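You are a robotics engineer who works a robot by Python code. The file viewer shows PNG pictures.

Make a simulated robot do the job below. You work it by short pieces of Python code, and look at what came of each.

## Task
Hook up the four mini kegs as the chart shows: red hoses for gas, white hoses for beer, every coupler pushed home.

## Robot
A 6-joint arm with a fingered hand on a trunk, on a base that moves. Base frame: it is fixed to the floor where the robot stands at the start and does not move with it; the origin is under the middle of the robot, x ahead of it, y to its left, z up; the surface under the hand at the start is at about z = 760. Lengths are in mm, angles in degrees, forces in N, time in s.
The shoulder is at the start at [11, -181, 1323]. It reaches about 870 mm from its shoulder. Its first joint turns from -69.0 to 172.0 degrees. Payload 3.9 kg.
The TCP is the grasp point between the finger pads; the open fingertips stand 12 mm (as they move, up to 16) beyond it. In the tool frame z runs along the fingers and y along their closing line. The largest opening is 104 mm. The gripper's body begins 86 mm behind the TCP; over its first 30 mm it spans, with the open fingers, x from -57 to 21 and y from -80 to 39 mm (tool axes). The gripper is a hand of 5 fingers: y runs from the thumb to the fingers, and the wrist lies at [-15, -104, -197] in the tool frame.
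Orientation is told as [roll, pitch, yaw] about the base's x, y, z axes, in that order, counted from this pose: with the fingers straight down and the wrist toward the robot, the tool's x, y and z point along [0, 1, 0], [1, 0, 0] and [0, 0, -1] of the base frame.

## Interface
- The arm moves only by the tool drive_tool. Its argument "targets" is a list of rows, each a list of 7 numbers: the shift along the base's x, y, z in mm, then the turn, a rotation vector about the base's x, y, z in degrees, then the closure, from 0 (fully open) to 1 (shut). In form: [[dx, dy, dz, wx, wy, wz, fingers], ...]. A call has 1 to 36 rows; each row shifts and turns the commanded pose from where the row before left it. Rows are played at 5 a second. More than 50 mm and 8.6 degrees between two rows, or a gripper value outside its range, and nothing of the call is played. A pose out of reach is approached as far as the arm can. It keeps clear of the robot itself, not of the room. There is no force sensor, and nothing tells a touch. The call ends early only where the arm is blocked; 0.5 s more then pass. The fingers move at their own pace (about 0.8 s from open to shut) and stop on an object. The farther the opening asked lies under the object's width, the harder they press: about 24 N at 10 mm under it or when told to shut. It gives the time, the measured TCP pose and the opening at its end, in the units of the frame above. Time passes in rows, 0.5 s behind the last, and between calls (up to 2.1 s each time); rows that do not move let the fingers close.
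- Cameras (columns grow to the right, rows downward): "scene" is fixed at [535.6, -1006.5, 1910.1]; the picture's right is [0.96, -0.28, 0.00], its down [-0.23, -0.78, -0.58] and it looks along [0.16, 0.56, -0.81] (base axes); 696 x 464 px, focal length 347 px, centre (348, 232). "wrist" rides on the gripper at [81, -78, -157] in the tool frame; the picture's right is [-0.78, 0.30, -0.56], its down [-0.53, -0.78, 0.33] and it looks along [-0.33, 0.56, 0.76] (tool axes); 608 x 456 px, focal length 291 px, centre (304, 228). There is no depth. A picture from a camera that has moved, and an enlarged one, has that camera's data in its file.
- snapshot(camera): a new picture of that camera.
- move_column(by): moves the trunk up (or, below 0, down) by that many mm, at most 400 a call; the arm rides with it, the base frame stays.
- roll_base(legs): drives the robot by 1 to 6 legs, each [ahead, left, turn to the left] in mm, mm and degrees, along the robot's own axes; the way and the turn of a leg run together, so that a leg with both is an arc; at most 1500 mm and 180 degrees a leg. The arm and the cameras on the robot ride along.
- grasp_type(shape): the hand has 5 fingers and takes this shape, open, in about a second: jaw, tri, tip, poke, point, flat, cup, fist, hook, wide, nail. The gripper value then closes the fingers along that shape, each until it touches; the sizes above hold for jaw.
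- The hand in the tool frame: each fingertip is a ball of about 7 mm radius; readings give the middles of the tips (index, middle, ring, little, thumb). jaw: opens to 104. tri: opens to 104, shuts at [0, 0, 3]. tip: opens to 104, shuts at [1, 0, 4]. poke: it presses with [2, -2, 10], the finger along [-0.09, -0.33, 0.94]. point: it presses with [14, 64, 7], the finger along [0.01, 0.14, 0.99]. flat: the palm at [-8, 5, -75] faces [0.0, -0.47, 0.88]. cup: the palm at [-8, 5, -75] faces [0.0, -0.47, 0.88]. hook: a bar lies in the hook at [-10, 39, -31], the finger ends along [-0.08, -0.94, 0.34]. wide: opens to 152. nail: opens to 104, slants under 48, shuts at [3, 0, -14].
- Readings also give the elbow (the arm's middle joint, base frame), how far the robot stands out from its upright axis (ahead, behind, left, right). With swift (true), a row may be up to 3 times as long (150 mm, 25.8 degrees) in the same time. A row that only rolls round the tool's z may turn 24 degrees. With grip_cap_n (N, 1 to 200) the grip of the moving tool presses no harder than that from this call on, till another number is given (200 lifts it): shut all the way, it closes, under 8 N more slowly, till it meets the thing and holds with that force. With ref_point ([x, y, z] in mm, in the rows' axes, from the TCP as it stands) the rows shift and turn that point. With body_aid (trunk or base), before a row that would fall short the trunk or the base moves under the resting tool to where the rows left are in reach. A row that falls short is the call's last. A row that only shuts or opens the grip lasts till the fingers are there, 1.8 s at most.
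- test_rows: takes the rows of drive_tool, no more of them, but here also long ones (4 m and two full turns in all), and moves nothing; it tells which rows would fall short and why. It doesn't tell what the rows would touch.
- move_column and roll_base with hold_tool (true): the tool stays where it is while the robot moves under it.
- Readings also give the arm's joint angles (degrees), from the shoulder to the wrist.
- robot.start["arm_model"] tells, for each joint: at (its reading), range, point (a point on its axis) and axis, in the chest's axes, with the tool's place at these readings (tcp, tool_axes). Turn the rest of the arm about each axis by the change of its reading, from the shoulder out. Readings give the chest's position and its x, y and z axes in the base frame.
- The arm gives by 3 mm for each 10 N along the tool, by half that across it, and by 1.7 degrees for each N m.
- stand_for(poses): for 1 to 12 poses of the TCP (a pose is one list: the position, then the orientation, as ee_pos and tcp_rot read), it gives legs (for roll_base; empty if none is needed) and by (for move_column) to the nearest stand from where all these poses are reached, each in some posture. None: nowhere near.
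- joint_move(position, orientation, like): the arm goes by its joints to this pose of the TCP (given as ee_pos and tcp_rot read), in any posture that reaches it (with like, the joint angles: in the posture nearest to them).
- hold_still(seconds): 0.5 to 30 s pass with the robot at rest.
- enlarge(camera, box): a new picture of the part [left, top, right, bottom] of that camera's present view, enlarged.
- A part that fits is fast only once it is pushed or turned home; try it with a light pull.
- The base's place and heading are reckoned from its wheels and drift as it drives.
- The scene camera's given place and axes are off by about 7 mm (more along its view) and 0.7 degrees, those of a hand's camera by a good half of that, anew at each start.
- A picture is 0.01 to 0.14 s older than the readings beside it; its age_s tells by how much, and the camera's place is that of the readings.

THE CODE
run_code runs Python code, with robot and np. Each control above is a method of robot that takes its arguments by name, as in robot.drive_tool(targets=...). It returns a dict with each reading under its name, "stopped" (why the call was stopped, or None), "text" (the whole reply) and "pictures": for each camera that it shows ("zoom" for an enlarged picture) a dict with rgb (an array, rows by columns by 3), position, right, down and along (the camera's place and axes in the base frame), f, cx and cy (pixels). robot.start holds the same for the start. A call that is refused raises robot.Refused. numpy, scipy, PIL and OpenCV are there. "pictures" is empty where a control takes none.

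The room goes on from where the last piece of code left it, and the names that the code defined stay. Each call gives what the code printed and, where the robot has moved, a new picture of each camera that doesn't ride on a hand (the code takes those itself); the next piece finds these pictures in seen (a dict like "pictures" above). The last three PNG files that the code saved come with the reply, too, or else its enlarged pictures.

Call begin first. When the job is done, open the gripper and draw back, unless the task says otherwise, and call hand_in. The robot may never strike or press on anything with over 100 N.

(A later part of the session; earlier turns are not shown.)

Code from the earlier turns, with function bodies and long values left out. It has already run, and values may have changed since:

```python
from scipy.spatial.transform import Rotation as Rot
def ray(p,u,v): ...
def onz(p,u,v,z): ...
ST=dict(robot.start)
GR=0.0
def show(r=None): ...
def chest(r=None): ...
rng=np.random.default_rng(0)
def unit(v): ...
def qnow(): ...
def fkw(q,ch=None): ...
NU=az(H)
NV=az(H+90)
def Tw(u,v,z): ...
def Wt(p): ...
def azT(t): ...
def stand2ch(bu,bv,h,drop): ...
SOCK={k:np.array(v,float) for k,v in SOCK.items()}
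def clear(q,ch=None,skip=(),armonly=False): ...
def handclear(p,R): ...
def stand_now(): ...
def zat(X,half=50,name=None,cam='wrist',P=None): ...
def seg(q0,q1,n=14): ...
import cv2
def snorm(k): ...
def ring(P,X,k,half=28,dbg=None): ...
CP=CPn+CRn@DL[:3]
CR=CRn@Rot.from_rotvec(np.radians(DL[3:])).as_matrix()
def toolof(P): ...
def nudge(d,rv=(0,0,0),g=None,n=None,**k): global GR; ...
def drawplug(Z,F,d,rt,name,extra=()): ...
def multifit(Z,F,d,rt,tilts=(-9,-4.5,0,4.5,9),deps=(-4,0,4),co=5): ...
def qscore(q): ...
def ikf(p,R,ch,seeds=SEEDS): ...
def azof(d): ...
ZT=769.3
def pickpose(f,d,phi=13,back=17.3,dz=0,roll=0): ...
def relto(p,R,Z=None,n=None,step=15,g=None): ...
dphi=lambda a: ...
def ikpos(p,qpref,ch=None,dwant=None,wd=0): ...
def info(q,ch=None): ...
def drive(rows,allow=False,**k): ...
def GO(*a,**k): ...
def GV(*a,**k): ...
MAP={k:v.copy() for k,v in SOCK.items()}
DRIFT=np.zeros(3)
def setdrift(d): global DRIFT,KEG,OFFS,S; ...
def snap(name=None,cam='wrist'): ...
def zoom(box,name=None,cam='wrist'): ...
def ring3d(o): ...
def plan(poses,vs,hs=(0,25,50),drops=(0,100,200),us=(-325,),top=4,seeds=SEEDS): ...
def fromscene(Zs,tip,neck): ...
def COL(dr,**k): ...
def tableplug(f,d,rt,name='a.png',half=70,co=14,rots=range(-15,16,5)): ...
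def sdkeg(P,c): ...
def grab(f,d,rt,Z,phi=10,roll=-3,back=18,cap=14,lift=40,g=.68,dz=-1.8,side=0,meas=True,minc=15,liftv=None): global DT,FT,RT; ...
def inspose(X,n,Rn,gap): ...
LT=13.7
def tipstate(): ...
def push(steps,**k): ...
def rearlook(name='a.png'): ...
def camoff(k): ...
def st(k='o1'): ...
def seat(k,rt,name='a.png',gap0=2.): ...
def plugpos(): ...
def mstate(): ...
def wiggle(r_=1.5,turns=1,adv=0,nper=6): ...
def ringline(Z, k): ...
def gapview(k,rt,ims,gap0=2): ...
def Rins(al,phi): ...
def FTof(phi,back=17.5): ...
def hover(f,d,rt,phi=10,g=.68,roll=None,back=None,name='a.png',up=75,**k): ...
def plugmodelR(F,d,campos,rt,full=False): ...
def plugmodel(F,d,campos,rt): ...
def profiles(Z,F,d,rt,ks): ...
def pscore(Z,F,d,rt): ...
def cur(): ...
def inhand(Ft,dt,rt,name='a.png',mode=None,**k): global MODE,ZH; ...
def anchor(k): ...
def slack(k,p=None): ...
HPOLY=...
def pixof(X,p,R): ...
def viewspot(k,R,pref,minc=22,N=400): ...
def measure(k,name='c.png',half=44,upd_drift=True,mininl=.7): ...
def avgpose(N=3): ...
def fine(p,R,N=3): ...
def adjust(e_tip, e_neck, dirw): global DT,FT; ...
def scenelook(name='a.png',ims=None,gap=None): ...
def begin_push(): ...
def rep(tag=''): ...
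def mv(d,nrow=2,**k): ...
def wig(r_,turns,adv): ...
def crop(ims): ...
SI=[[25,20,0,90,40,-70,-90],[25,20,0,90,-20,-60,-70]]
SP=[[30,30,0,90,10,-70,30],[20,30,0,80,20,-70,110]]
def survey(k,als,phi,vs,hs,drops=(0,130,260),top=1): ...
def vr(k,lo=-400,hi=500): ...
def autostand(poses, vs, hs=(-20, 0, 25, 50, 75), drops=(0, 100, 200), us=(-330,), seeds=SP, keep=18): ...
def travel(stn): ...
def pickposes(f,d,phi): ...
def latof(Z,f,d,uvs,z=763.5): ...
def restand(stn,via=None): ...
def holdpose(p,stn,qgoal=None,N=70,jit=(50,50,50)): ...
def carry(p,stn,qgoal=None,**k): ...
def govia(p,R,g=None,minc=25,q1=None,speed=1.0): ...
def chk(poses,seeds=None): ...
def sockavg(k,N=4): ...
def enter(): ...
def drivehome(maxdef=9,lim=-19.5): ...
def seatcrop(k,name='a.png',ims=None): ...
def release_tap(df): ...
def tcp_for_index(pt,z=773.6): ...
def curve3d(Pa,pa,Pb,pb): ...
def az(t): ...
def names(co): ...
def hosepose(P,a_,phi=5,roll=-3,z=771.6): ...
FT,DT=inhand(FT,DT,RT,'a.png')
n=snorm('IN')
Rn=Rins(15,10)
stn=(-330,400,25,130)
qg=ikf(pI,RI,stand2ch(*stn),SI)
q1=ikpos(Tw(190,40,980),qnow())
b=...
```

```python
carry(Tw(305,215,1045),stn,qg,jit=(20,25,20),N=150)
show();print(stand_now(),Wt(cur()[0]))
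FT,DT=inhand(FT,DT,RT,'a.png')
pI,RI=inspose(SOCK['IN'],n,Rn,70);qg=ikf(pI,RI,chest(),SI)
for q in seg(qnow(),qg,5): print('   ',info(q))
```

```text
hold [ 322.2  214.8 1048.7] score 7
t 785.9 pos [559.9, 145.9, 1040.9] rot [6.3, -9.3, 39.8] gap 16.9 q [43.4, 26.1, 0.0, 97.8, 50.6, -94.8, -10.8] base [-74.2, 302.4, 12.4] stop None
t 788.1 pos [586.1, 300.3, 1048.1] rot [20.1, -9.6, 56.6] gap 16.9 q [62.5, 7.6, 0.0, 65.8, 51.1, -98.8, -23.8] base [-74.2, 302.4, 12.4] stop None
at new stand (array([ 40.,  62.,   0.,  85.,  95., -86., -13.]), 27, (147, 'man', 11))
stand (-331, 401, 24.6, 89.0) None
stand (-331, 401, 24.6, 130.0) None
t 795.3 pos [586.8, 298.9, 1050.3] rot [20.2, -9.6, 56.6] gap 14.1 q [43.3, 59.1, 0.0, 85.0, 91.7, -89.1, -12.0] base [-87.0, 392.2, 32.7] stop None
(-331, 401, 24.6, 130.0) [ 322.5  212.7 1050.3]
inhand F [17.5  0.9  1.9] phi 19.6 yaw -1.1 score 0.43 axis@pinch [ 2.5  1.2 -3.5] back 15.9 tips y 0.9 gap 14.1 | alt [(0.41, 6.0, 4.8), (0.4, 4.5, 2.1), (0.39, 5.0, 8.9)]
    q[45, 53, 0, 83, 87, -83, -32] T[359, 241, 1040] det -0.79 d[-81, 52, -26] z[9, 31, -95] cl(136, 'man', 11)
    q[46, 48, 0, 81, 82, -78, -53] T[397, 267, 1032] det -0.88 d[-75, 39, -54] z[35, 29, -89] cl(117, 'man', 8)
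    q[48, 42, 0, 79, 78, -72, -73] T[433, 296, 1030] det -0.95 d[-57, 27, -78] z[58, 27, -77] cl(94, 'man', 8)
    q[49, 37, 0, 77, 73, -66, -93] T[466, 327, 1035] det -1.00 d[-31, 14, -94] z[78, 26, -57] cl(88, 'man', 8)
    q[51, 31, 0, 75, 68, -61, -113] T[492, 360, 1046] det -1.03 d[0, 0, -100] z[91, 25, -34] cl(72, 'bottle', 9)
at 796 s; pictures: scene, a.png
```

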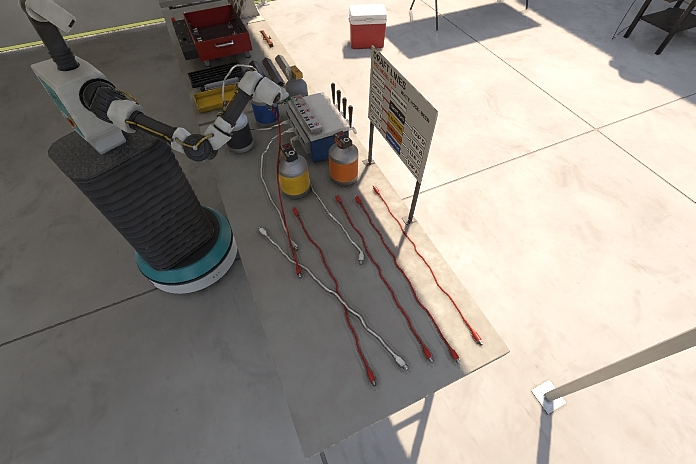

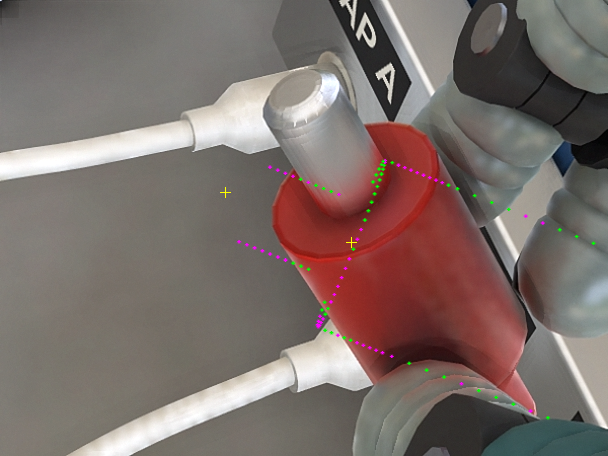

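```python
print(ST['finger_gap'],ST['fingertips'])
Zr=zat(cur()[0],60,'a.png');p,R=toolof(Zr)
best=[]
for ph_ in (-50,-40,-30,-20):
    o_=multifit(Zr,p+R@(np.array([0,1,4])+19*dphi(ph_)),R@dphi(ph_),4.0,tilts=(0,),deps=(0,))[0];best.append(o_);print(ph_,R.T@(o_[0]-p),R.T@o_[1],o_[2])
F_,d_,q_=max(best,key=lambda o:o[2]);drawplug(Zr,F_,d_,4.0,'a.png');FT,DT=R.T@(F_-p),R.T@d_
for u_ in (260,290,320):
  for v_ in (140,180,220):
    out=[]
    for a_ in (60,75,90,105):
        pp,Rp=pickpose(Tw(u_,v_,ZT),azT(a_),10,20,-3,-2);q=ikf(pp,Rp,chest(),SP)
        out.append(None if q is None else (round(qscore(q)),clear(q,skip=('table',))[:2]))
    print(u_,v_,out)
```

```text
14.1 [[7.8, 16.6, 3.2], [-8.7, 12.1, 3.4], [-25.6, -4.6, -63.3], [-36.4, -6.0, -68.2], [1.0, -12.5, 3.3]]
-50 [15.2 -1.8 -6.7] [ 0.7 -0.1 -0.7] 0.37804487347602844
-40 [19.9  0.4 -8.1] [ 0.8 -0.  -0.6] 0.4317108690738678
-30 [20.8  4.1 -2.5] [ 0.8  0.1 -0.5] 0.770604133605957
-20 [20.9  4.4 -2.2] [ 0.9  0.2 -0.5] 0.6682397723197937
260 140 [(31, (24, 'kegl')), (21, (13, 'kegl')), (13, (4, 'kegl')), (12, (1, 'kegl'))]
260 180 [(30, (51, 'kegs')), (31, (47, 'kegl')), (28, (40, 'kegl')), (26, (37, 'kegl'))]
260 220 [(31, (18, 'kegs')), (30, (35, 'kegs')), (31, (49, 'kegs')), (35, (61, 'plC'))]
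290 140 [(37, (10, 'kegl')), (37, (-2, 'kegl')), (30, (-6, 'kegl')), (30, (-11, 'kegl'))]
290 180 [(37, (46, 'kegl')), (37, (36, 'kegl')), (39, (33, 'kegl')), (36, (28, 'kegl'))]
290 220 [(36, (5, 'kegs')), (36, (37, 'kegs')), (38, (39, 'plC')), (41, (33, 'plC'))]
320 140 [(44, (-2, 'kegl')), (43, (-8, 'kegl')), (36, (-12, 'kegl')), (37, (-19, 'kegl'))]
320 180 [(43, (37, 'kegl')), (44, (32, 'kegl')), (42, (28, 'kegl')), (41, (16, 'kegl'))]
320 220 [(35, (2, 'kegs')), (43, (22, 'plC')), (45, (13, 'plC')), (45, (6, 'plC'))]
at 798 s; pictures: a.png
```

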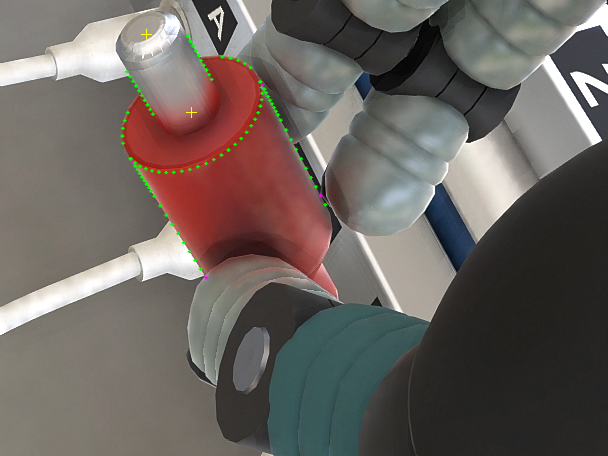

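```python
pp,Rp=pickpose(Tw(280,185,ZT),azT(72),-8,20,0,-2)
neck=Rp@(FT-DT*40);pp[2]=760.3+6.5-neck[2];print(Wt(pp),neck)
q2=ikf(pp,Rp,chest(),SP);q1=ikf(pp+[0,0,120]+NV*15,Rp,chest(),SP);print(info(q1),info(q2),clear(q2,skip=('table',)))
for q in seg(qnow(),q1,4): print('   ',info(q))
GV(*fkw(q1),q1=q1,speed=.8);GO(pp,Rp,step=20)
Z=snap('a.png')
```

```text
[273.9 166.7 783. ] [ -3.5 -15.  -16.2]
q[18, 32, 0, 112, 1, -101, 40] T[274, 182, 903] det -0.62 d[40, 83, 40] z[-1, -14, -99] cl(50, 'kegs', 32) q[8, 28, 0, 100, -4, -81, 44] T[274, 167, 783] det -0.88 d[40, 83, 40] z[-1, -14, -99] cl(16, 'kegs', 32) (16, 'kegs', 32)
    q[37, 52, 0, 92, 69, -92, 1] T[322, 213, 981] det -0.71 d[-25, 68, 69] z[-19, 15, -97] cl(97, 'man', 16)
    q[31, 46, 0, 98, 47, -95, 14] T[315, 204, 933] det -0.70 d[-4, 84, 54] z[-18, 1, -98] cl(76, 'box', 14)
    q[24, 39, 0, 105, 24, -98, 27] T[300, 194, 908] det -0.66 d[19, 88, 43] z[-12, -8, -99] cl(85, 'box', 15)
    q[18, 32, 0, 112, 1, -101, 40] T[274, 182, 903] det -0.62 d[40, 83, 40] z[-1, -14, -99] cl(50, 'kegs', 32)
t 803.9 pos [541.5, 262.5, 902.2] rot [-7.9, -1.9, -9.9] gap 0.1 q [18.6, 31.3, 0.0, 112.0, 0.2, -101.5, 39.0] base [-87.0, 392.2, 32.7] stop None
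t 805.9 pos [545.1, 246.7, 782.4] rot [-8.4, -2.1, -9.9] gap 0.1 q [8.8, 27.5, 0.0, 100.2, -5.2, -81.5, 43.1] base [-87.0, 392.2, 32.7] stop None
at 806 s; pictures: scene, a.png
```

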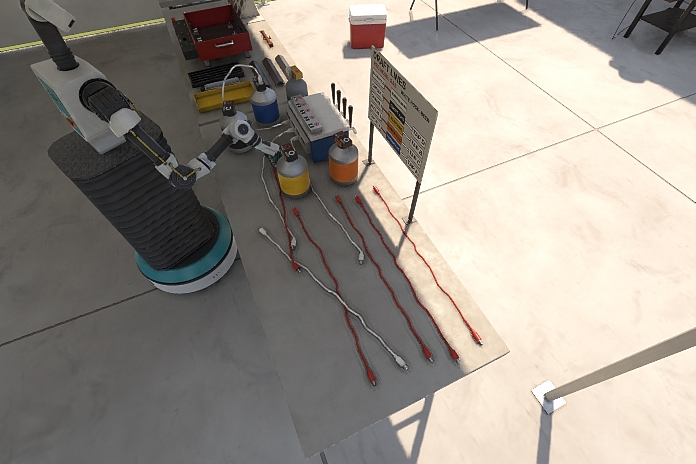

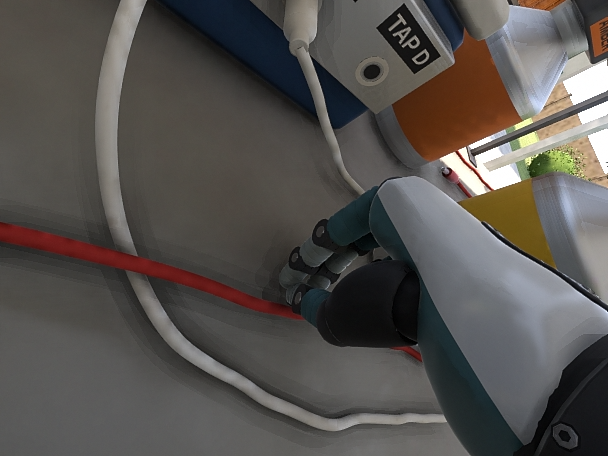

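```python
nudge([0,0,60],g=.72,n=3)
q1=ikpos(Tw(300,260,1000),qnow());print(info(q1))
GV(*fkw(q1),q1=q1)
Z=snap('a.png');Zs=zat(Tw(280,300,780),50,'b.png','scene')
```

```text
q[22, 28, 0, 122, -1, -91, 42] T[300, 260, 1000] det -0.49 d[9, 76, 64] z[35, 7, -94] cl(82, 'kegs', 30)
t 808.5 pos [556.4, 341.7, 999.7] rot [8.3, -18.9, -4.9] gap 29.2 q [23.2, 26.7, 0.0, 122.5, -1.7, -92.3, 41.0] base [-87.0, 392.2, 32.7] stop None
at 809 s; pictures: scene, a.png, b.png
```

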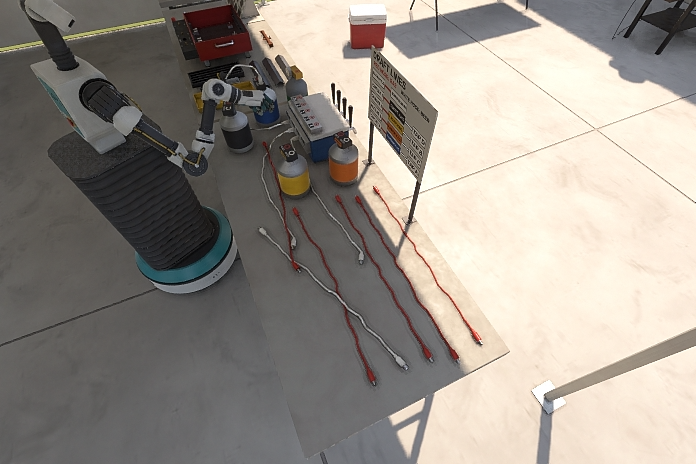

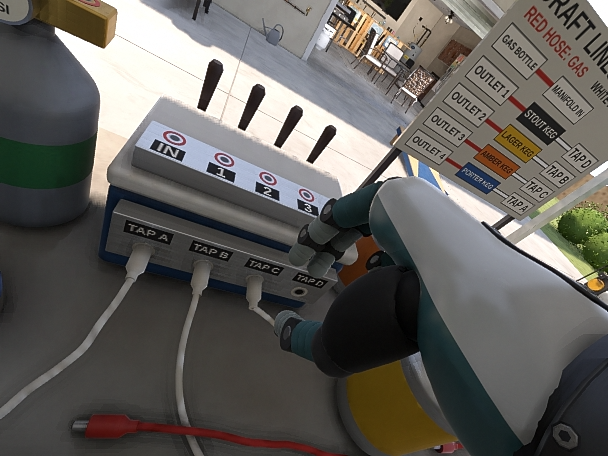

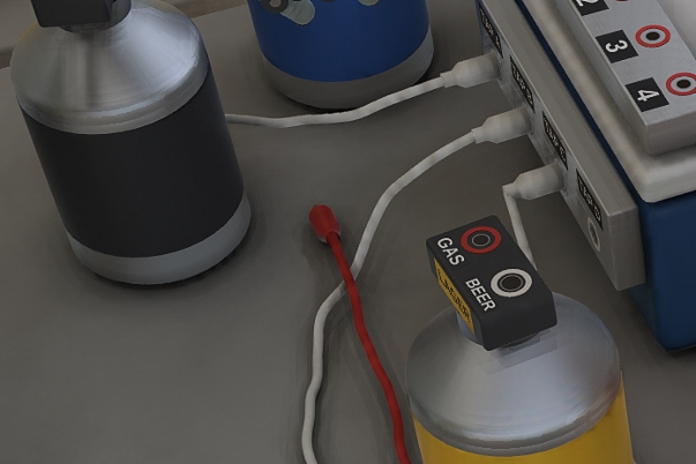

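```python
Zs=zoom([255,195,345,285],'a.png','scene')
f,d=fromscene(Z,(73,427),(138,426))
for a_,ph_,ro in ((azof(d),10,-2),(azof(d),15,0),(azof(d),20,0),(azof(d),15,6)):
    pp,Rp=pickpose(f,azT(a_),ph_,20,-3,ro);print(ph_,ro,handclear(pp,Rp))
```

```text
scene plug [269.4 347.9 769.3] 94.1 52
10 -2 [(-25, 'kegs', 12), (31, 'table', 8), (57, 'plA', 15)]
15 0 [(-22, 'kegs', 12), (30, 'table', 10), (55, 'plB', 14)]
20 0 [(-16, 'kegs', 12), (27, 'table', 11), (55, 'plB', 14)]
15 6 [(-3, 'kegs', 12), (29, 'table', 9), (52, 'plA', 15)]
at 809 s; pictures: a.png
```

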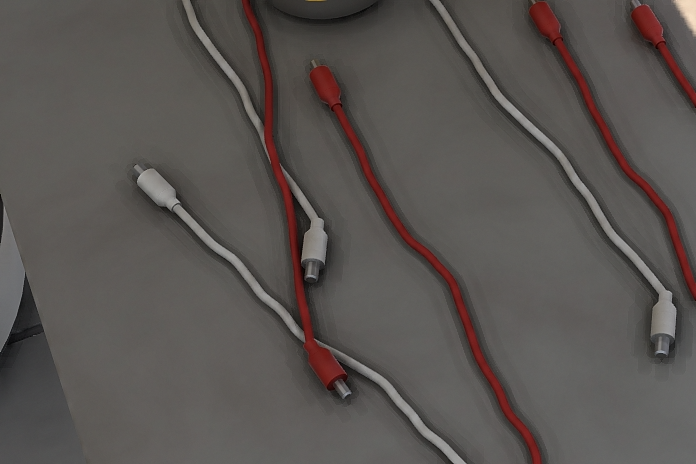

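```python
ff,dd_=fromscene(Zs,(347,396),(311,343))
ps=pickposes(ff,dd_,175)
stn=autostand(ps+[(ps[0][0]-NV*160,ps[0][1])],vs=(-300,-200,-100,0,100),hs=(-20,0,25),drops=(0,100))
print(stn)
```

```text
scene plug [ 181.3 -410.5  769.3] -80.3 54
hand [(31, 'table', 8), (299, 'kegl', 12), (401, 'kega', 15)]
present stand score -99
   (39.0, 39, (150, 'table', 12), (-330, 0, 0, 100), [[9, 29, 94, 31, -60, -9], [13, 43, 97, 43, -65, -6], [19, 44, 68, 57, -52, -32]])
   (13.8, 14, (137, 'table', 12), (-330, -100, 0, 100), [[9, 12, 101, 14, -67, -9], [14, 26, 107, 26, -76, -3], [11, 37, 87, 41, -55, -14]])
   (13.7, 14, (129, 'table', 15), (-330, -200, 25, 0), [[-14, 20, 96, -1, -46, 26], [-23, 42, 109, 10, -50, 39], [-27, 45, 88, 16, -26, 34]])
(-330, 0, 0, 100)
at 809 s; pictures: none, as the robot has not moved
```

```python
travel(stn)
ff,dd_,Z=hover(ff,dd_,4.0,phi=175,g=.84)
Z2=snap('b.png')
```

```text
stand (-331, 401, 24.6, 0.0) None
t 813.0 pos [655.2, 383.2, 1333.1] rot [18.1, -42.6, 2.9] gap 29.2 q [45.7, 28.1, 0.0, 105.3, 8.5, -70.9, 28.9] base [-87.0, 392.2, 32.7] stop None
stand (-332, -11, 0.0, 2.0) None
stand (-332, -11, 0.0, 100.0) None
t 823.0 pos [548.7, -377.3, 844.8] rot [-4.8, -2.9, 17.8] gap 18.7 q [13.7, 40.3, 0.0, 96.2, 40.7, -65.5, -6.9] base [-29.1, -15.7, 8.2] stop None
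plug [ 191.6 -404.   769.3] az -78.3 contrast 0.81 score 0.72 free-fit z 769.5 tilt -2.1
at 823 s; pictures: scene, a.png, b.png
```

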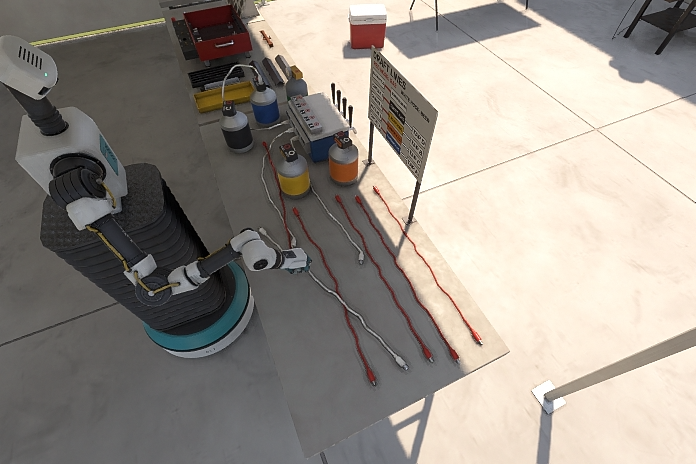

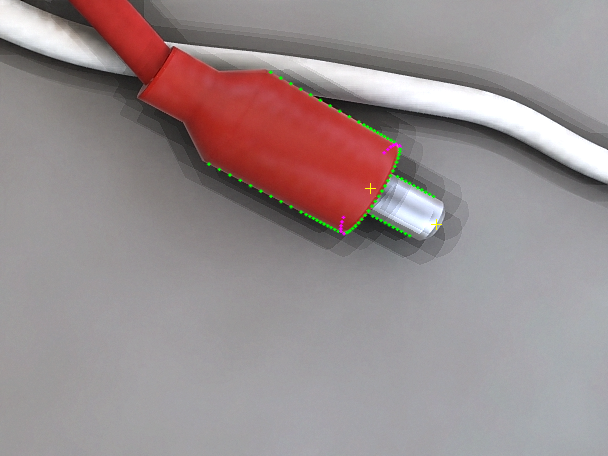

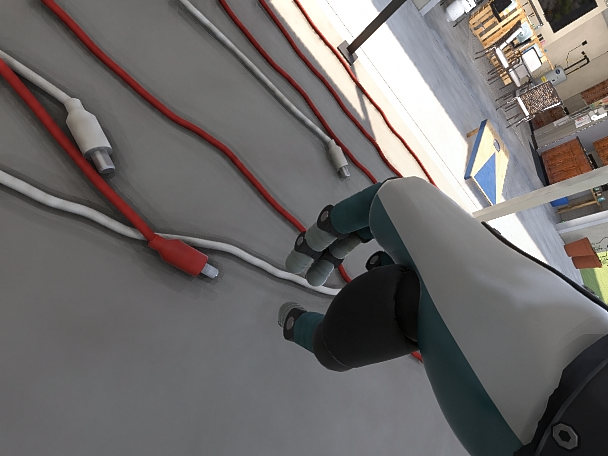

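```python
latof(Z,ff,dd_,[(280,68),(340,80),(400,93),(480,107),(540,132),(600,170)],763.8)
```

```text
s -22.9 left 13.9
s -12.8 left 17.6
s -2.0 left 21.4
s 13.1 left 27.5
s 26.5 left 29.6
s 41.7 left 29.2
at 823 s; pictures: none, as the robot has not moved
```

```python
left=np.cross([0,0,1],dd_)
pa,Ra=pickpose(ff-left*1.5,dd_,177,-17,-.3,1)
relto(pa+[0,0,25],Ra,Z,g=.78);relto(pa,Ra,step=10);Z=zat(cur()[0],70,'a.png');print(toolof(Z)[0]-pa)
nudge(-dd_*28,n=4);nudge([0,0,-1.5],g=1.,grip_cap_n=12,n=2);nudge([0,0,0]);print(ST['finger_gap'])
Z=zat(cur()[0],70,'b.png')
if ST['finger_gap']>8:
    nudge([0,0,10],n=2);nudge(azT(-95)*90,n=6);print(ST['finger_gap'])
Zs=zat(Tw(260,220,780),50,'c.png','scene')
```

```text
[-0.5  1.1 -0.5]
12.6
12.6
at 831 s; pictures: scene, a.png, b.png, c.png
```

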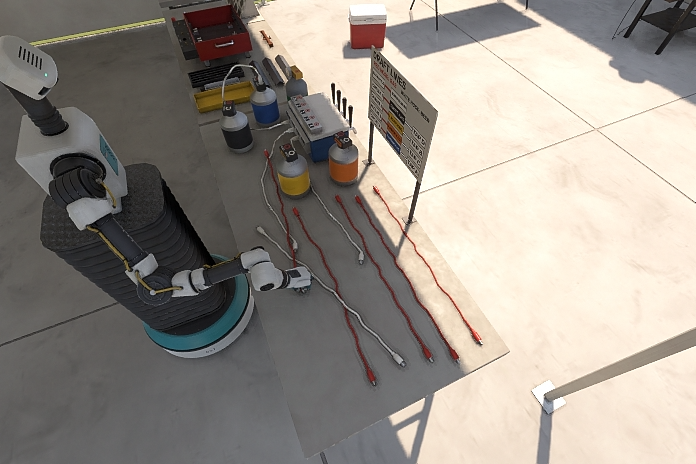

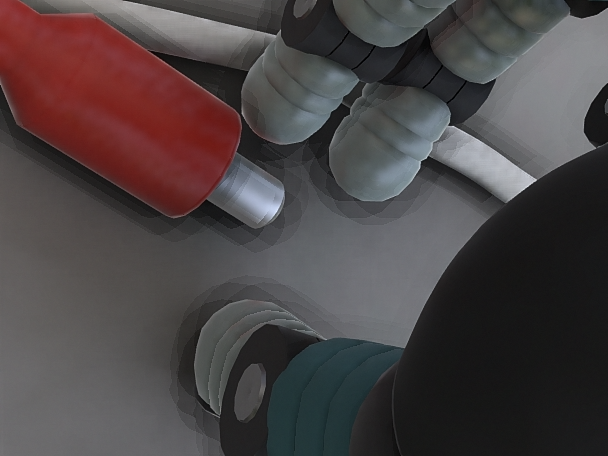

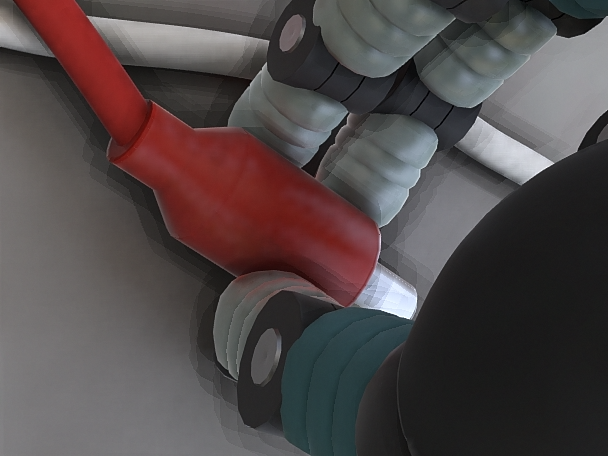

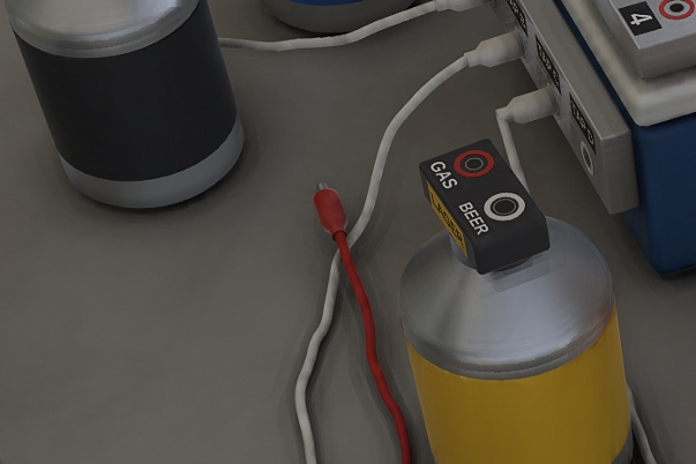

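```python
for nm_,pts in (('w3',[(340,250),(326,320),(306,365),(300,410)]),('r1',[(342,240),(360,295),(372,365),(395,410)])):
    print(nm_,[np.round(Wt(onz(Zs,*uv,765))[:2]).tolist() for uv in pts])
fromscene(Zs,(321,184),(340,236))
print(Wt(SOCK['lG']),DRIFT)
```

```text
w3 [[254.0, 222.0], [225.0, 160.0], [201.0, 125.0], [185.0, 87.0]]
r1 [[258.0, 231.0], [253.0, 174.0], [241.0, 106.0], [242.0, 61.0]]
scene plug [259.7 273.2 769.3] 86.6 57
[314.1  10.4 986. ] [ -1.7 -12.    0. ]
at 831 s; pictures: none, as the robot has not moved
```

```python
nudge(azT(-92)*60,n=5);print(ST['finger_gap']);Zs=zat(Tw(260,220,780),50,'a.png','scene')
nudge(azT(-92)*45,n=4);print(ST['finger_gap']);Zs=zat(Tw(260,220,780),50,'b.png','scene');print(Wt(cur()[0]))
```

```text
12.6
12.6
[ 174.  -588.   779.7]
at 835 s; pictures: scene, a.png, b.png
```

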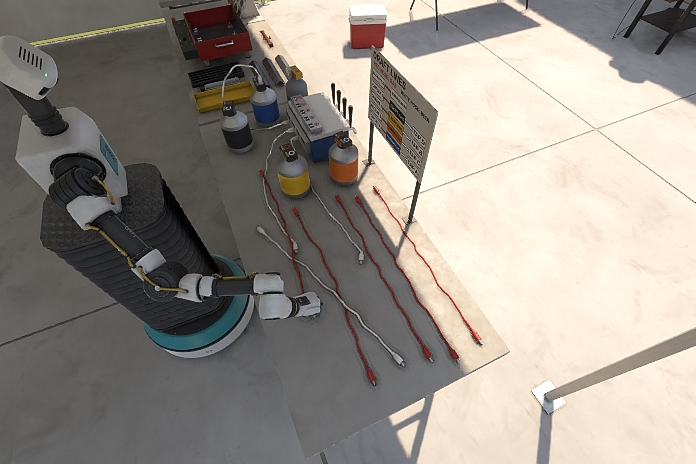

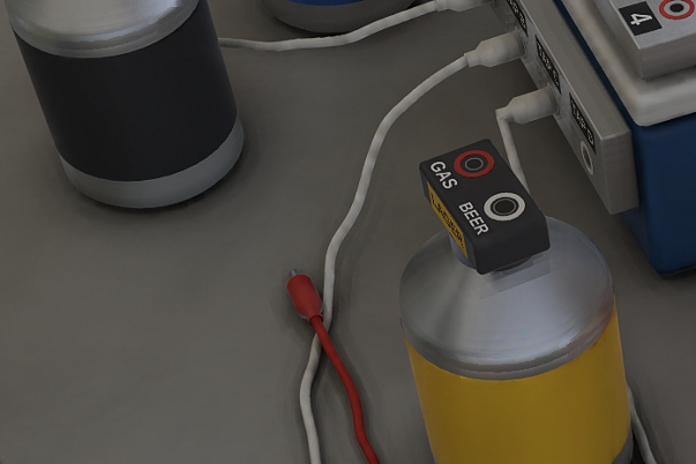

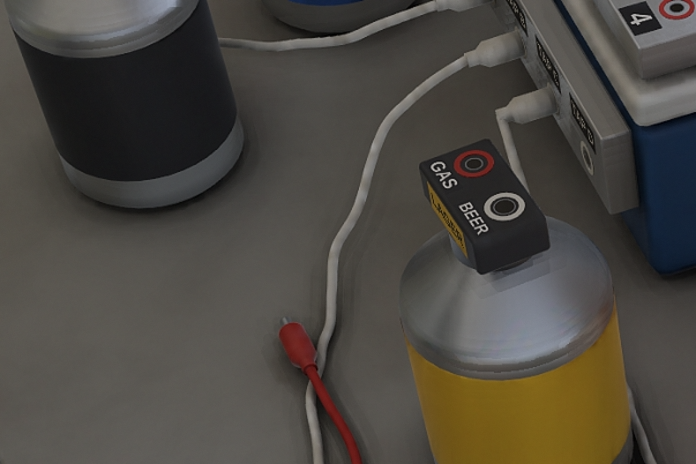

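```python
nudge([0,0,-7],n=2);nudge([0,0,0],g=.72);nudge([0,0,70],n=3)
f,d=fromscene(Zs,(283,318),(311,370))
ps=pickposes(f,d,10);ps.append((ps[0][0]+d*50,ps[0][1]))
FT,DT=FTof(10,20),dphi(10)
def both(psA,seedA,psB,seedB,vs,hs,drops,us=(-330,),top=4):
    A={o[3]:o for o in plan(psA,vs,hs,drops,us,0,seedA)};B={o[3]:o for o in plan(psB,vs,hs,drops,us,0,seedB)}
    out=sorted([(min(A[k][0],B[k][0]),k,A[k][:3],B[k][:3],A[k][4][0],B[k][4][0]) for k in A if k in B],key=lambda o:-o[0])
    for o in out[:top]: print('  ',o)
    return out
for al in (5,15,22):
    pI,RI=inspose(SOCK['IN'],n,Rins(al,10),-LT);print(al)
    o=both(ps,SP,[(pI,RI),(pI+[0,0,80],RI)],SI[:1],(350,400,450,500,550),(10,18,25,35),(60,130,200),top=3)
```

```text
scene plug [199.5 155.8 769.3] 93.4 55
hand [(31, 'table', 8), (52, 'kegl', 6), (119, 'kegs', 12)]
5
   (12.9, (-330, 450, 10, 60), (34.4, 34, (99, 'kegs', 15)), (12.9, 13, (68, 'kegs', 12)), [0, 34, 92, 38, -49, 9], [50, 12, 48, 79, -43, -155])
   (12.9, (-330, 400, 18, 60), (12.9, 13, (107, 'kegs', 15)), (19.0, 19, (63, 'kegs', 12)), [-11, 38, 99, 30, -44, 27], [41, 16, 62, 72, -37, -142])
   (9.6, (-330, 350, 18, 60), (23.8, 24, (105, 'kegs', 15)), (9.6, 10, (65, 'kegs', 12)), [-7, 29, 101, 22, -50, 25], [43, 10, 60, 66, -35, -141])
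15
   (11.6, (-330, 350, 18, 60), (23.8, 24, (105, 'kegs', 15)), (11.6, 12, (85, 'box', 17)), [-7, 29, 101, 22, -50, 25], [49, 14, 49, 82, -46, -156])
   (11.2, (-330, 400, 10, 130), (21.0, 21, (102, 'kegs', 15)), (11.2, 11, (76, 'kegs', 11)), [1, 34, 109, 31, -61, 21], [54, 11, 57, 73, -54, -145])
   (9.9, (-330, 400, 18, 60), (12.9, 13, (107, 'kegs', 15)), (9.9, 10, (85, 'box', 17)), [-11, 38, 99, 30, -44, 27], [48, 20, 49, 87, -49, -158])
22
   (12.0, (-330, 400, 10, 130), (21.0, 21, (102, 'kegs', 15)), (12.0, 12, (68, 'box', 17)), [1, 34, 109, 31, -61, 21], [62, 13, 44, 81, -62, -156])
   (6.7, (-330, 350, 10, 200), (8.8, 9, (67, 'table', 9)), (6.7, 7, (66, 'box', 17)), [7, 31, 123, 27, -77, 27], [62, 8, 65, 68, -63, -136])
   (6.5, (-330, 350, 10, 130), (11.6, 12, (100, 'kegs', 15)), (6.5, 6, (68, 'box', 17)), [4, 22, 110, 22, -68, 18], [62, 8, 45, 77, -58, -154])
at 838 s; pictures: scene
```

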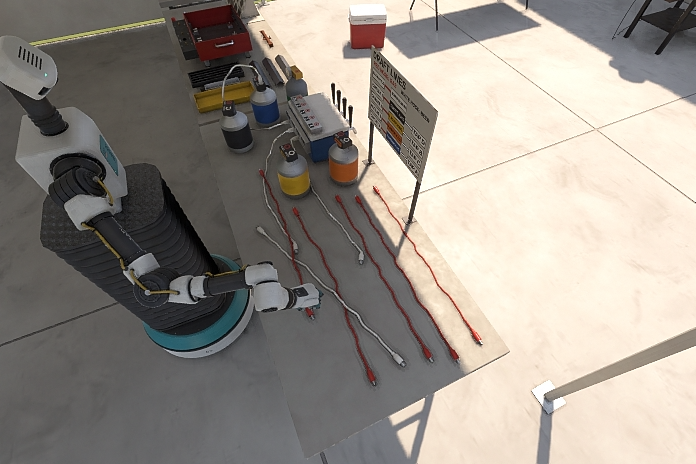

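```python
travel((-330,400,19,100))
Rn=Rins(10,10);pI,RI=inspose(SOCK['IN'],n,Rn,110);qg=ikf(pI,RI,chest(),SI);print(info(qg))
GV(pI,RI,q1=qg,g=.8)
X,o=measure('IN','a.png');Z=snap('b.png')
for gp in (0,-LT): 
    p,R=inspose(SOCK['IN'],n,Rn,gp);print(info(ikf(p,R,chest(),[qg])))
```

```text
stand (-332, -11, 0.0, 0.0) None
t 842.7 pos [644.3, -339.5, 1337.5] rot [18.6, -42.6, -22.0] gap 29.1 q [45.6, 29.7, 0.0, 104.9, 9.8, -70.2, 29.6] base [-29.1, -15.7, 8.2] stop None
stand (-334, 400, 19.5, 0.0) None
stand (-334, 400, 19.5, 100.0) None
q[48, 22, 0, 79, 61, -53, -118] T[485, 359, 1090] det -1.04 d[0, 0, -100] z[97, 17, -17] cl(93, 'kegs', 26)
t 852.3 pos [728.0, 465.9, 1087.8] rot [-80.0, -0.1, 108.2] gap 20.5 q [47.8, 21.7, 0.0, 78.8, 60.9, -52.7, -118.2] base [-89.5, 391.6, 27.7] stop None
socket IN [723.9 481.1 946.9] vs map [-5.8 12.8  1.6] z-based [-3.4 15.2  0. ] inl 0.9 elev 25
q[41, 20, 0, 71, 70, -44, -133] T[481, 373, 980] det -0.93 d[0, 0, -100] z[97, 17, -17] cl(25, 'man', 8)
q[41, 20, 0, 69, 72, -43, -136] T[481, 373, 966] det -0.90 d[0, 0, -100] z[97, 17, -17] cl(11, 'man', 8)
at 852 s; pictures: scene, a.png, b.png
```

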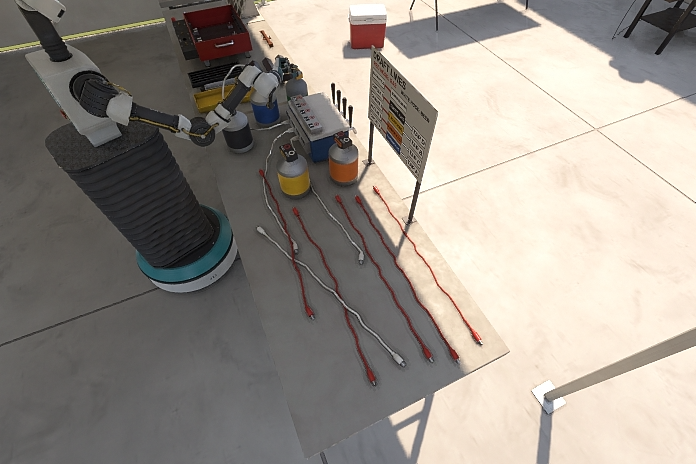

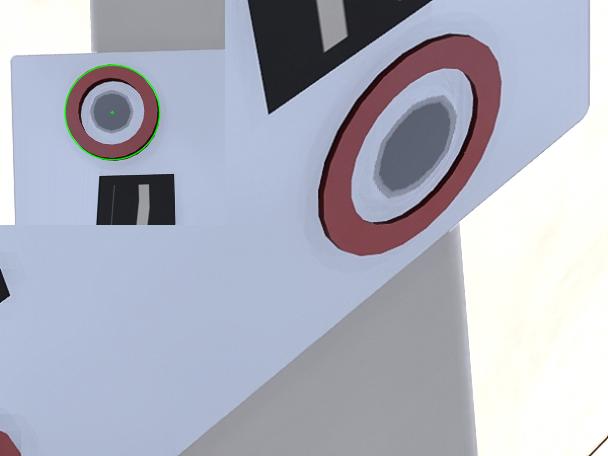

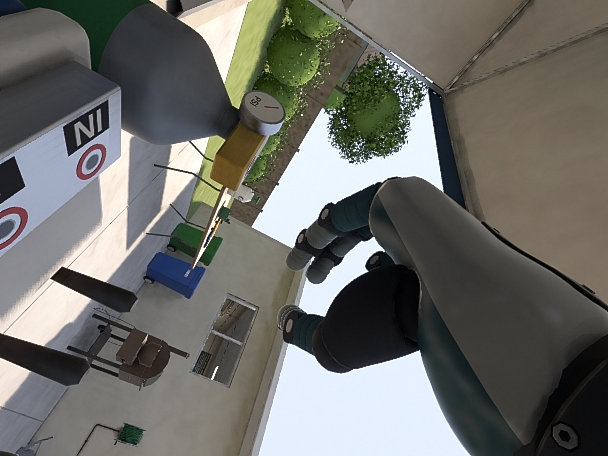

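```python
def sockray(k,N=2):
    out=[]
    for i in range(N):
        if i: drive([[0,0,2.,0,0,0,float(GR)],[0,0,-2.,0,0,0,float(GR)]])
        Z=zat(SOCK[k],50);o=ring(Z,SOCK[k],k,half=30)
        if o is not None: o=ring(Z,o['X'],k)
        if o is None or o['inl']<.6: print('ring lost');continue
        oo,dd=ray(Z,*o['uv']);sh=.6*(cur()[0]-toolof(Z)[0]);out.append((oo+sh,unit(dd),ring3d(o)+sh))
    return out
def tri_(rays):
    A=sum(np.eye(3)-np.outer(r[1],r[1]) for r in rays);b_=sum((np.eye(3)-np.outer(r[1],r[1]))@r[0] for r in rays);X=np.linalg.solve(A,b_)
    print('tri',X,'res',[round(float(np.linalg.norm(np.cross(X-r[0],r[1]))),1) for r in rays],'ring3d',[r[2]-X for r in rays]);return X
rays=sockray('IN')
p,R=cur()
R2=Rot.from_rotvec(NV*np.radians(35)).as_matrix()@R;p2=SOCK['IN']+R2@R.T@(p-SOCK['IN'])+[0,0,-10]-NU*30
q2=ikf(p2,R2,chest(),[qnow()]);print(info(q2))
GV(p2,R2,q1=q2);rays+=sockray('IN');X=tri_(rays)
```

```text
Traceback (most recent call last):
  File "code197", line 16, in <module>
    q2=ikf(p2,R2,chest(),[qnow()]);print(info(q2))
                                         ~~~~^^^^
  File "code59", line 2, in info
    p,R=fkw(q,ch);return f"q{np.round(q).astype(int).tolist()} T{np.round(Wt(p)).astype(int).tolist()} det {detJ(q):.2f} d{np.round(Wt(R@DT+NU*300.7)*100).astype(int).tolist()} z{np.round(Wt(R[:,2]+NU*300.7)*100).astype(int).tolist()} cl{clear(q,ch)}"
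        ~~~^^^^^^
  File "code10", line 5, in fkw
    cp,cR=ch or chest(); p,R=fk(q); return cR@p+cp,cR@R
                             ~~^^^
  File "code5", line 13, in fk
    Ri=rod(AX[i],np.radians(q[i]-Q0[i]));t=R@(PT[i]-Ri@PT[i])+t;R=R@Ri
                            ~^^^
TypeError: 'NoneType' object is not subscriptable
at 854 s; pictures: scene, 1271_zoom.png, 1273_zoom.png
```

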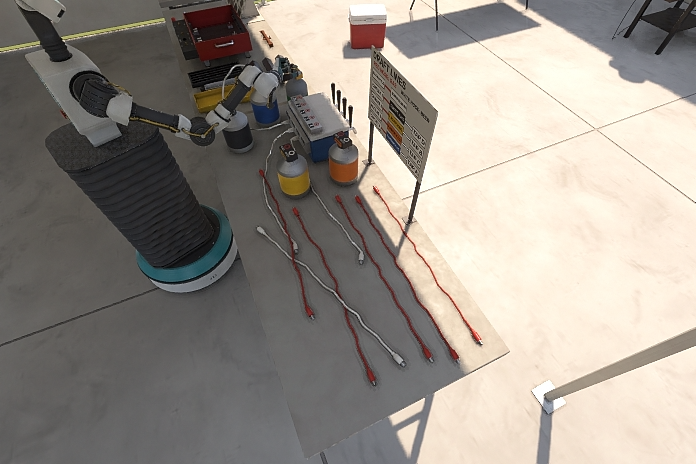

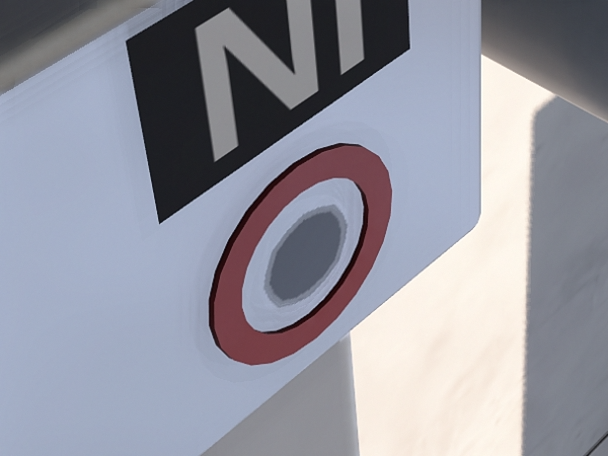

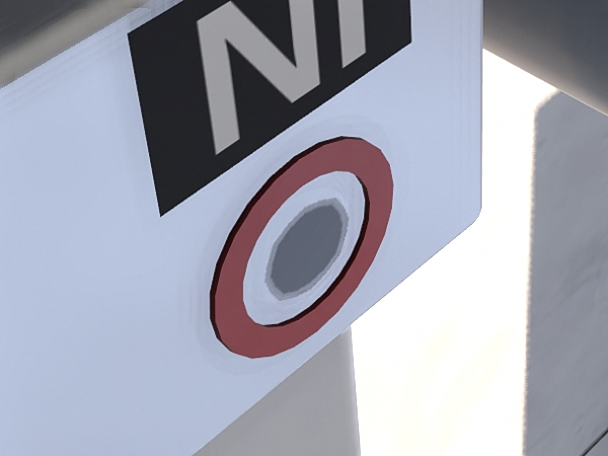

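```python
def steepview(k,minel=55,N=3000,minc=30):
    X=SOCK[k];nn=snorm(k);q0=qnow();best=None
    for i in range(N):
        q=q0+rng.normal(0,1,7)*[14,12,0,14,22,18,35]
        if qscore(q)<8: continue
        p,R=fkw(q);uv,dep=pixof(X,p,R)
        if dep<110 or dep>230 or not(90<uv[0]<400 and 70<uv[1]<390): continue
        if cv2.pointPolygonTest(HPOLY,(float(uv[0]),float(uv[1])),True)>-35: continue
        if unit(p+R@CP-X)@nn<np.sin(np.radians(minel)): continue
        c=np.abs((q-q0)*[1,1,0,1,.6,.6,.4]).sum()+.2*dep
        if (best is None or c<best[0]) and clear(q)[0]>minc: best=(c,q)
    return None if best is None else best[1]
q2=steepview('IN');print(info(q2))
GV(*fkw(q2),q1=q2);rays+=sockray('IN');X=tri_(rays);print(X-MAP['IN'])
```

```text
Traceback (most recent call last):
  File "code198", line 13, in <module>
    q2=steepview('IN');print(info(q2))
                             ~~~~^^^^
  File "code59", line 2, in info
    p,R=fkw(q,ch);return f"q{np.round(q).astype(int).tolist()} T{np.round(Wt(p)).astype(int).tolist()} det {detJ(q):.2f} d{np.round(Wt(R@DT+NU*300.7)*100).astype(int).tolist()} z{np.round(Wt(R[:,2]+NU*300.7)*100).astype(int).tolist()} cl{clear(q,ch)}"
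        ~~~^^^^^^
  File "code10", line 5, in fkw
    cp,cR=ch or chest(); p,R=fk(q); return cR@p+cp,cR@R
                             ~~^^^
  File "code5", line 13, in fk
    Ri=rod(AX[i],np.radians(q[i]-Q0[i]));t=R@(PT[i]-Ri@PT[i])+t;R=R@Ri
                            ~^^^
TypeError: 'NoneType' object is not subscriptable
at 854 s; pictures: none, as the robot has not moved
```

```python
def steepview(k,minel=55,N=500,minc=30,q0=None):
    X=SOCK[k];nn=snorm(k);q0=qnow() if q0 is None else q0;best=None;cnt=0
    for i in range(N*6):
        q=q0+rng.normal(0,1,7)*[8,8,0,8,22,18,35];R=fkw(q)[1]
        uv=rng.uniform([110,80],[300,330])
        if cv2.pointPolygonTest(HPOLY,(float(uv[0]),float(uv[1])),True)>-40: continue
        dr_=R@CR@unit([(uv[0]-304)/291,(uv[1]-228)/291,1])
        if -dr_@nn<np.sin(np.radians(minel)): continue
        p=X-dr_*rng.uniform(190,270)-R@CP
        if handclear(p,R)[0][0]<minc: continue
        q=ikf(p,R,chest(),[q]);cnt+=1
        if q is not None and qscore(q)>6:
            c=np.abs((q-q0)*[1,1,0,1,.6,.6,.4]).sum()
            if (best is None or c<best[0]) and clear(q)[0]>minc: best=(c,q)
        if cnt>60 and best is not None: break
    return None if best is None else best[1]
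q2=steepview('IN');print(info(q2),pixof(SOCK['IN'],*fkw(q2)))
GV(*fkw(q2),q1=q2);rays+=sockray('IN');X=tri_(rays);print(X-MAP['IN'])
```

```text
q[64, 17, 0, 46, 24, -50, -14] T[525, 301, 1004] det -0.80 d[-26, 96, -12] z[35, 16, -92] cl(64, 'man', 8) (array([132.5, 299.1]), np.float64(175.52626161754276))
t 857.3 pos [775.0, 415.2, 1004.2] rot [2.6, -22.5, 26.2] gap 20.5 q [64.1, 16.4, 0.0, 46.5, 22.4, -50.6, -13.1] base [-89.5, 391.6, 27.7] stop None
tri [725.  480.4 946.6] res [0.1, 0.7, 0.6, 0.3] ring3d [array([-0.9, -1. ,  0.8]), array([-1.1, -0.1,  0.1]), array([ 1.6,  0.5, -1.8]), array([ 1.3,  0.6, -2.7])]
[-6.4  0.1  1.3]
at 858 s; pictures: scene, 1277_zoom.png, 1279_zoom.png
```

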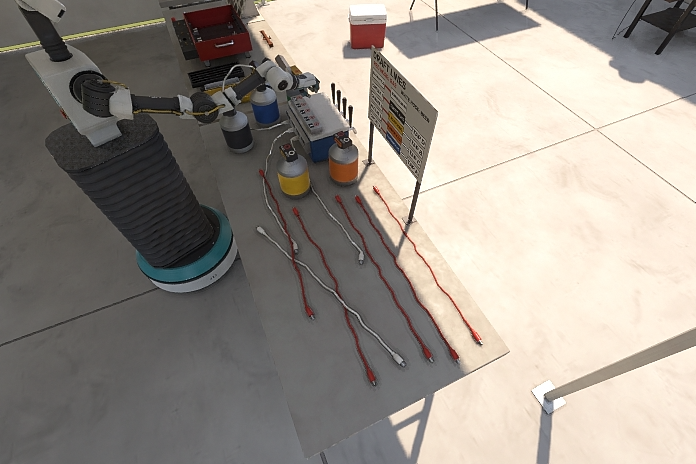

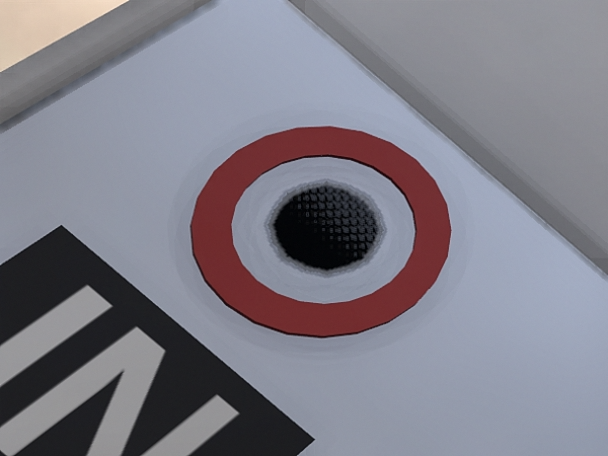

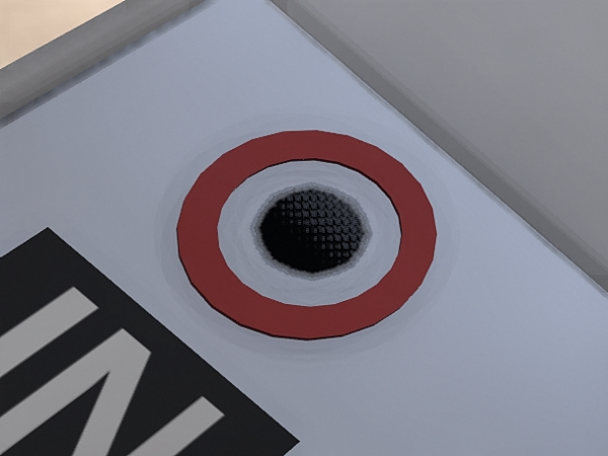

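```python
XIN=X.copy();d_=X-MAP['IN'];d_[2]=0;setdrift(d_)
Zs=zat(Tw(200,150,780),40,'c.png','scene')
f=Tw(199.5,155.8,ZT)+d_-np.array([-1.7,-12,0]);d=azT(93.4)
ps=pickposes(f,d,10);ps.append((ps[0][0]+d*50,ps[0][1]))
sn=stand_now()
for dr in (30,60,100):
    ch=stand2ch(*sn[:3],dr);print(dr,[round(qscore(ikf(p,R,ch,SP))) for p,R in ps],[round(qscore(ikf(*inspose(XIN,n,Rn,gp),ch,SI))) for gp in (-LT,60)])
```

```text
hand [(31, 'table', 8), (52, 'kegl', 6), (119, 'kegs', 12)]
30 [29, 26, 33] [9, 23]
60 [32, 9, 35] [20, 24]
Traceback (most recent call last):
  File "code200", line 7, in <module>
    ch=stand2ch(*sn[:3],dr);print(dr,[round(qscore(ikf(p,R,ch,SP))) for p,R in ps],[round(qscore(ikf(*inspose(XIN,n,Rn,gp),ch,SI))) for gp in (-LT,60)])
                                            ~~~~~~^^^^^^^^^^^^^^^^
  File "code38", line 1, in qscore
    def qscore(q): return min(q[0]+66,170-q[0],(q[1]-3)*1.5,90-q[1],(q[3]-25),138-q[3],160-abs(q[4]),q[5]+113,-q[5]-12,168-abs(q[6]),(-detJ(q)-.12)*100)
                              ~^^^
TypeError: 'NoneType' object is not subscriptable
at 858 s; pictures: c.png
```

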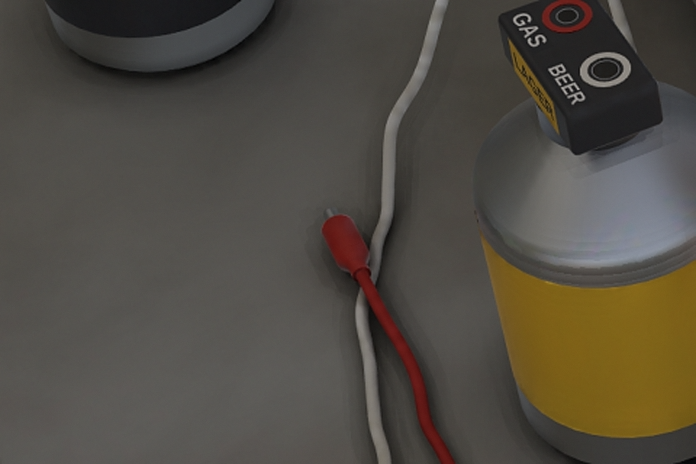

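```python
COL(50)
pp,Rp=pickpose(f,d,7,17.3,-1.8,-2);q1=ikf(pp+[0,0,70]-d*10,Rp,chest(),SP);print(info(q1))
GV(*fkw(q1),q1=q1,g=.76)
f,d,Z=tableplug(f,d,4.0,'a.png',half=80)
Z2=snap('b.png')
```

```text
stand (-334, 400, 19.5, 50.0) None
q[-17, 49, 0, 110, 28, -50, 41] T[198, 141, 841] det -0.42 d[-6, 100, -5] z[3, 12, -99] cl(49, 'kegl', 6)
t 861.8 pos [622.9, 274.6, 925.0] rot [1.5, -20.9, 14.8] gap 24.4 q [13.3, 31.1, 0.0, 93.9, 16.1, -49.4, 19.0] base [-89.5, 391.6, 27.7] stop None
t 863.8 pos [469.8, 210.8, 843.3] rot [7.0, -2.3, 11.7] gap 24.5 q [-17.5, 48.9, 0.0, 111.2, 26.3, -50.1, 41.9] base [-89.5, 391.6, 27.7] stop None
plug [202.2 162.  769.3] az 93.5 contrast 0.72 score 0.7 free-fit z 770.1 tilt -1.9
at 864 s; pictures: scene, a.png, b.png
```

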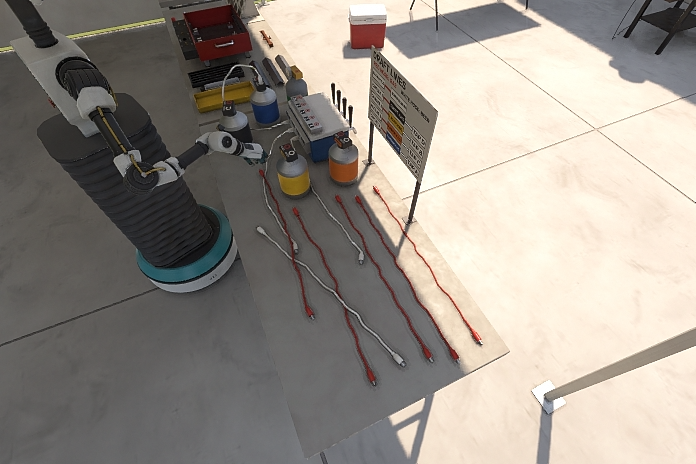

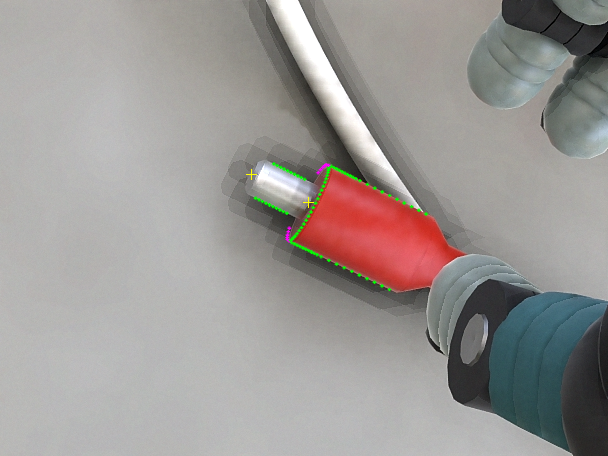

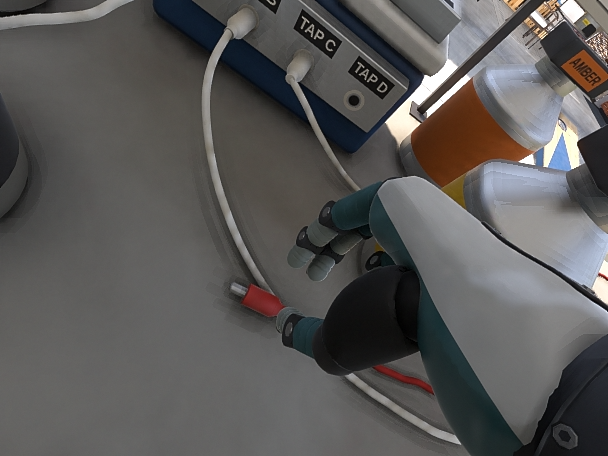

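```python
latof(Z,f,d,[(400,195),(360,145),(320,80),(288,10)],765)
latof(Z2,f,d,[(240,245),(225,205),(212,160)],768)
```

```text
s -19.8 left -12.8
s -6.5 left -19.3
s 8.4 left -29.2
s 22.4 left -41.4
s 21.5 left -37.8
s 50.4 left -67.0
s 82.9 left -105.2
at 864 s; pictures: none, as the robot has not moved
```

```python
pa,Ra=pickpose(f,d,7,-25,-.3,-1.5)
relto(pa+[0,0,25],Ra,Z,g=.76);relto(pa,Ra,step=10);print(toolof(snap())[0]-pa)
nudge(-d*22,g=.72,n=3);nudge(-d*22,g=.68,n=3)
f,d,Z=tableplug(f,d,4.0,'a.png',co=5,rots=(-8,-4,0,4,8))
```

```text
[ 1.6 -0.1  0.5]
plug [211.2 157.9 769.2] az 94.8 contrast 0.55 score 0.5 free-fit z 767.2 tilt -3.4
at 868 s; pictures: scene, a.png
```

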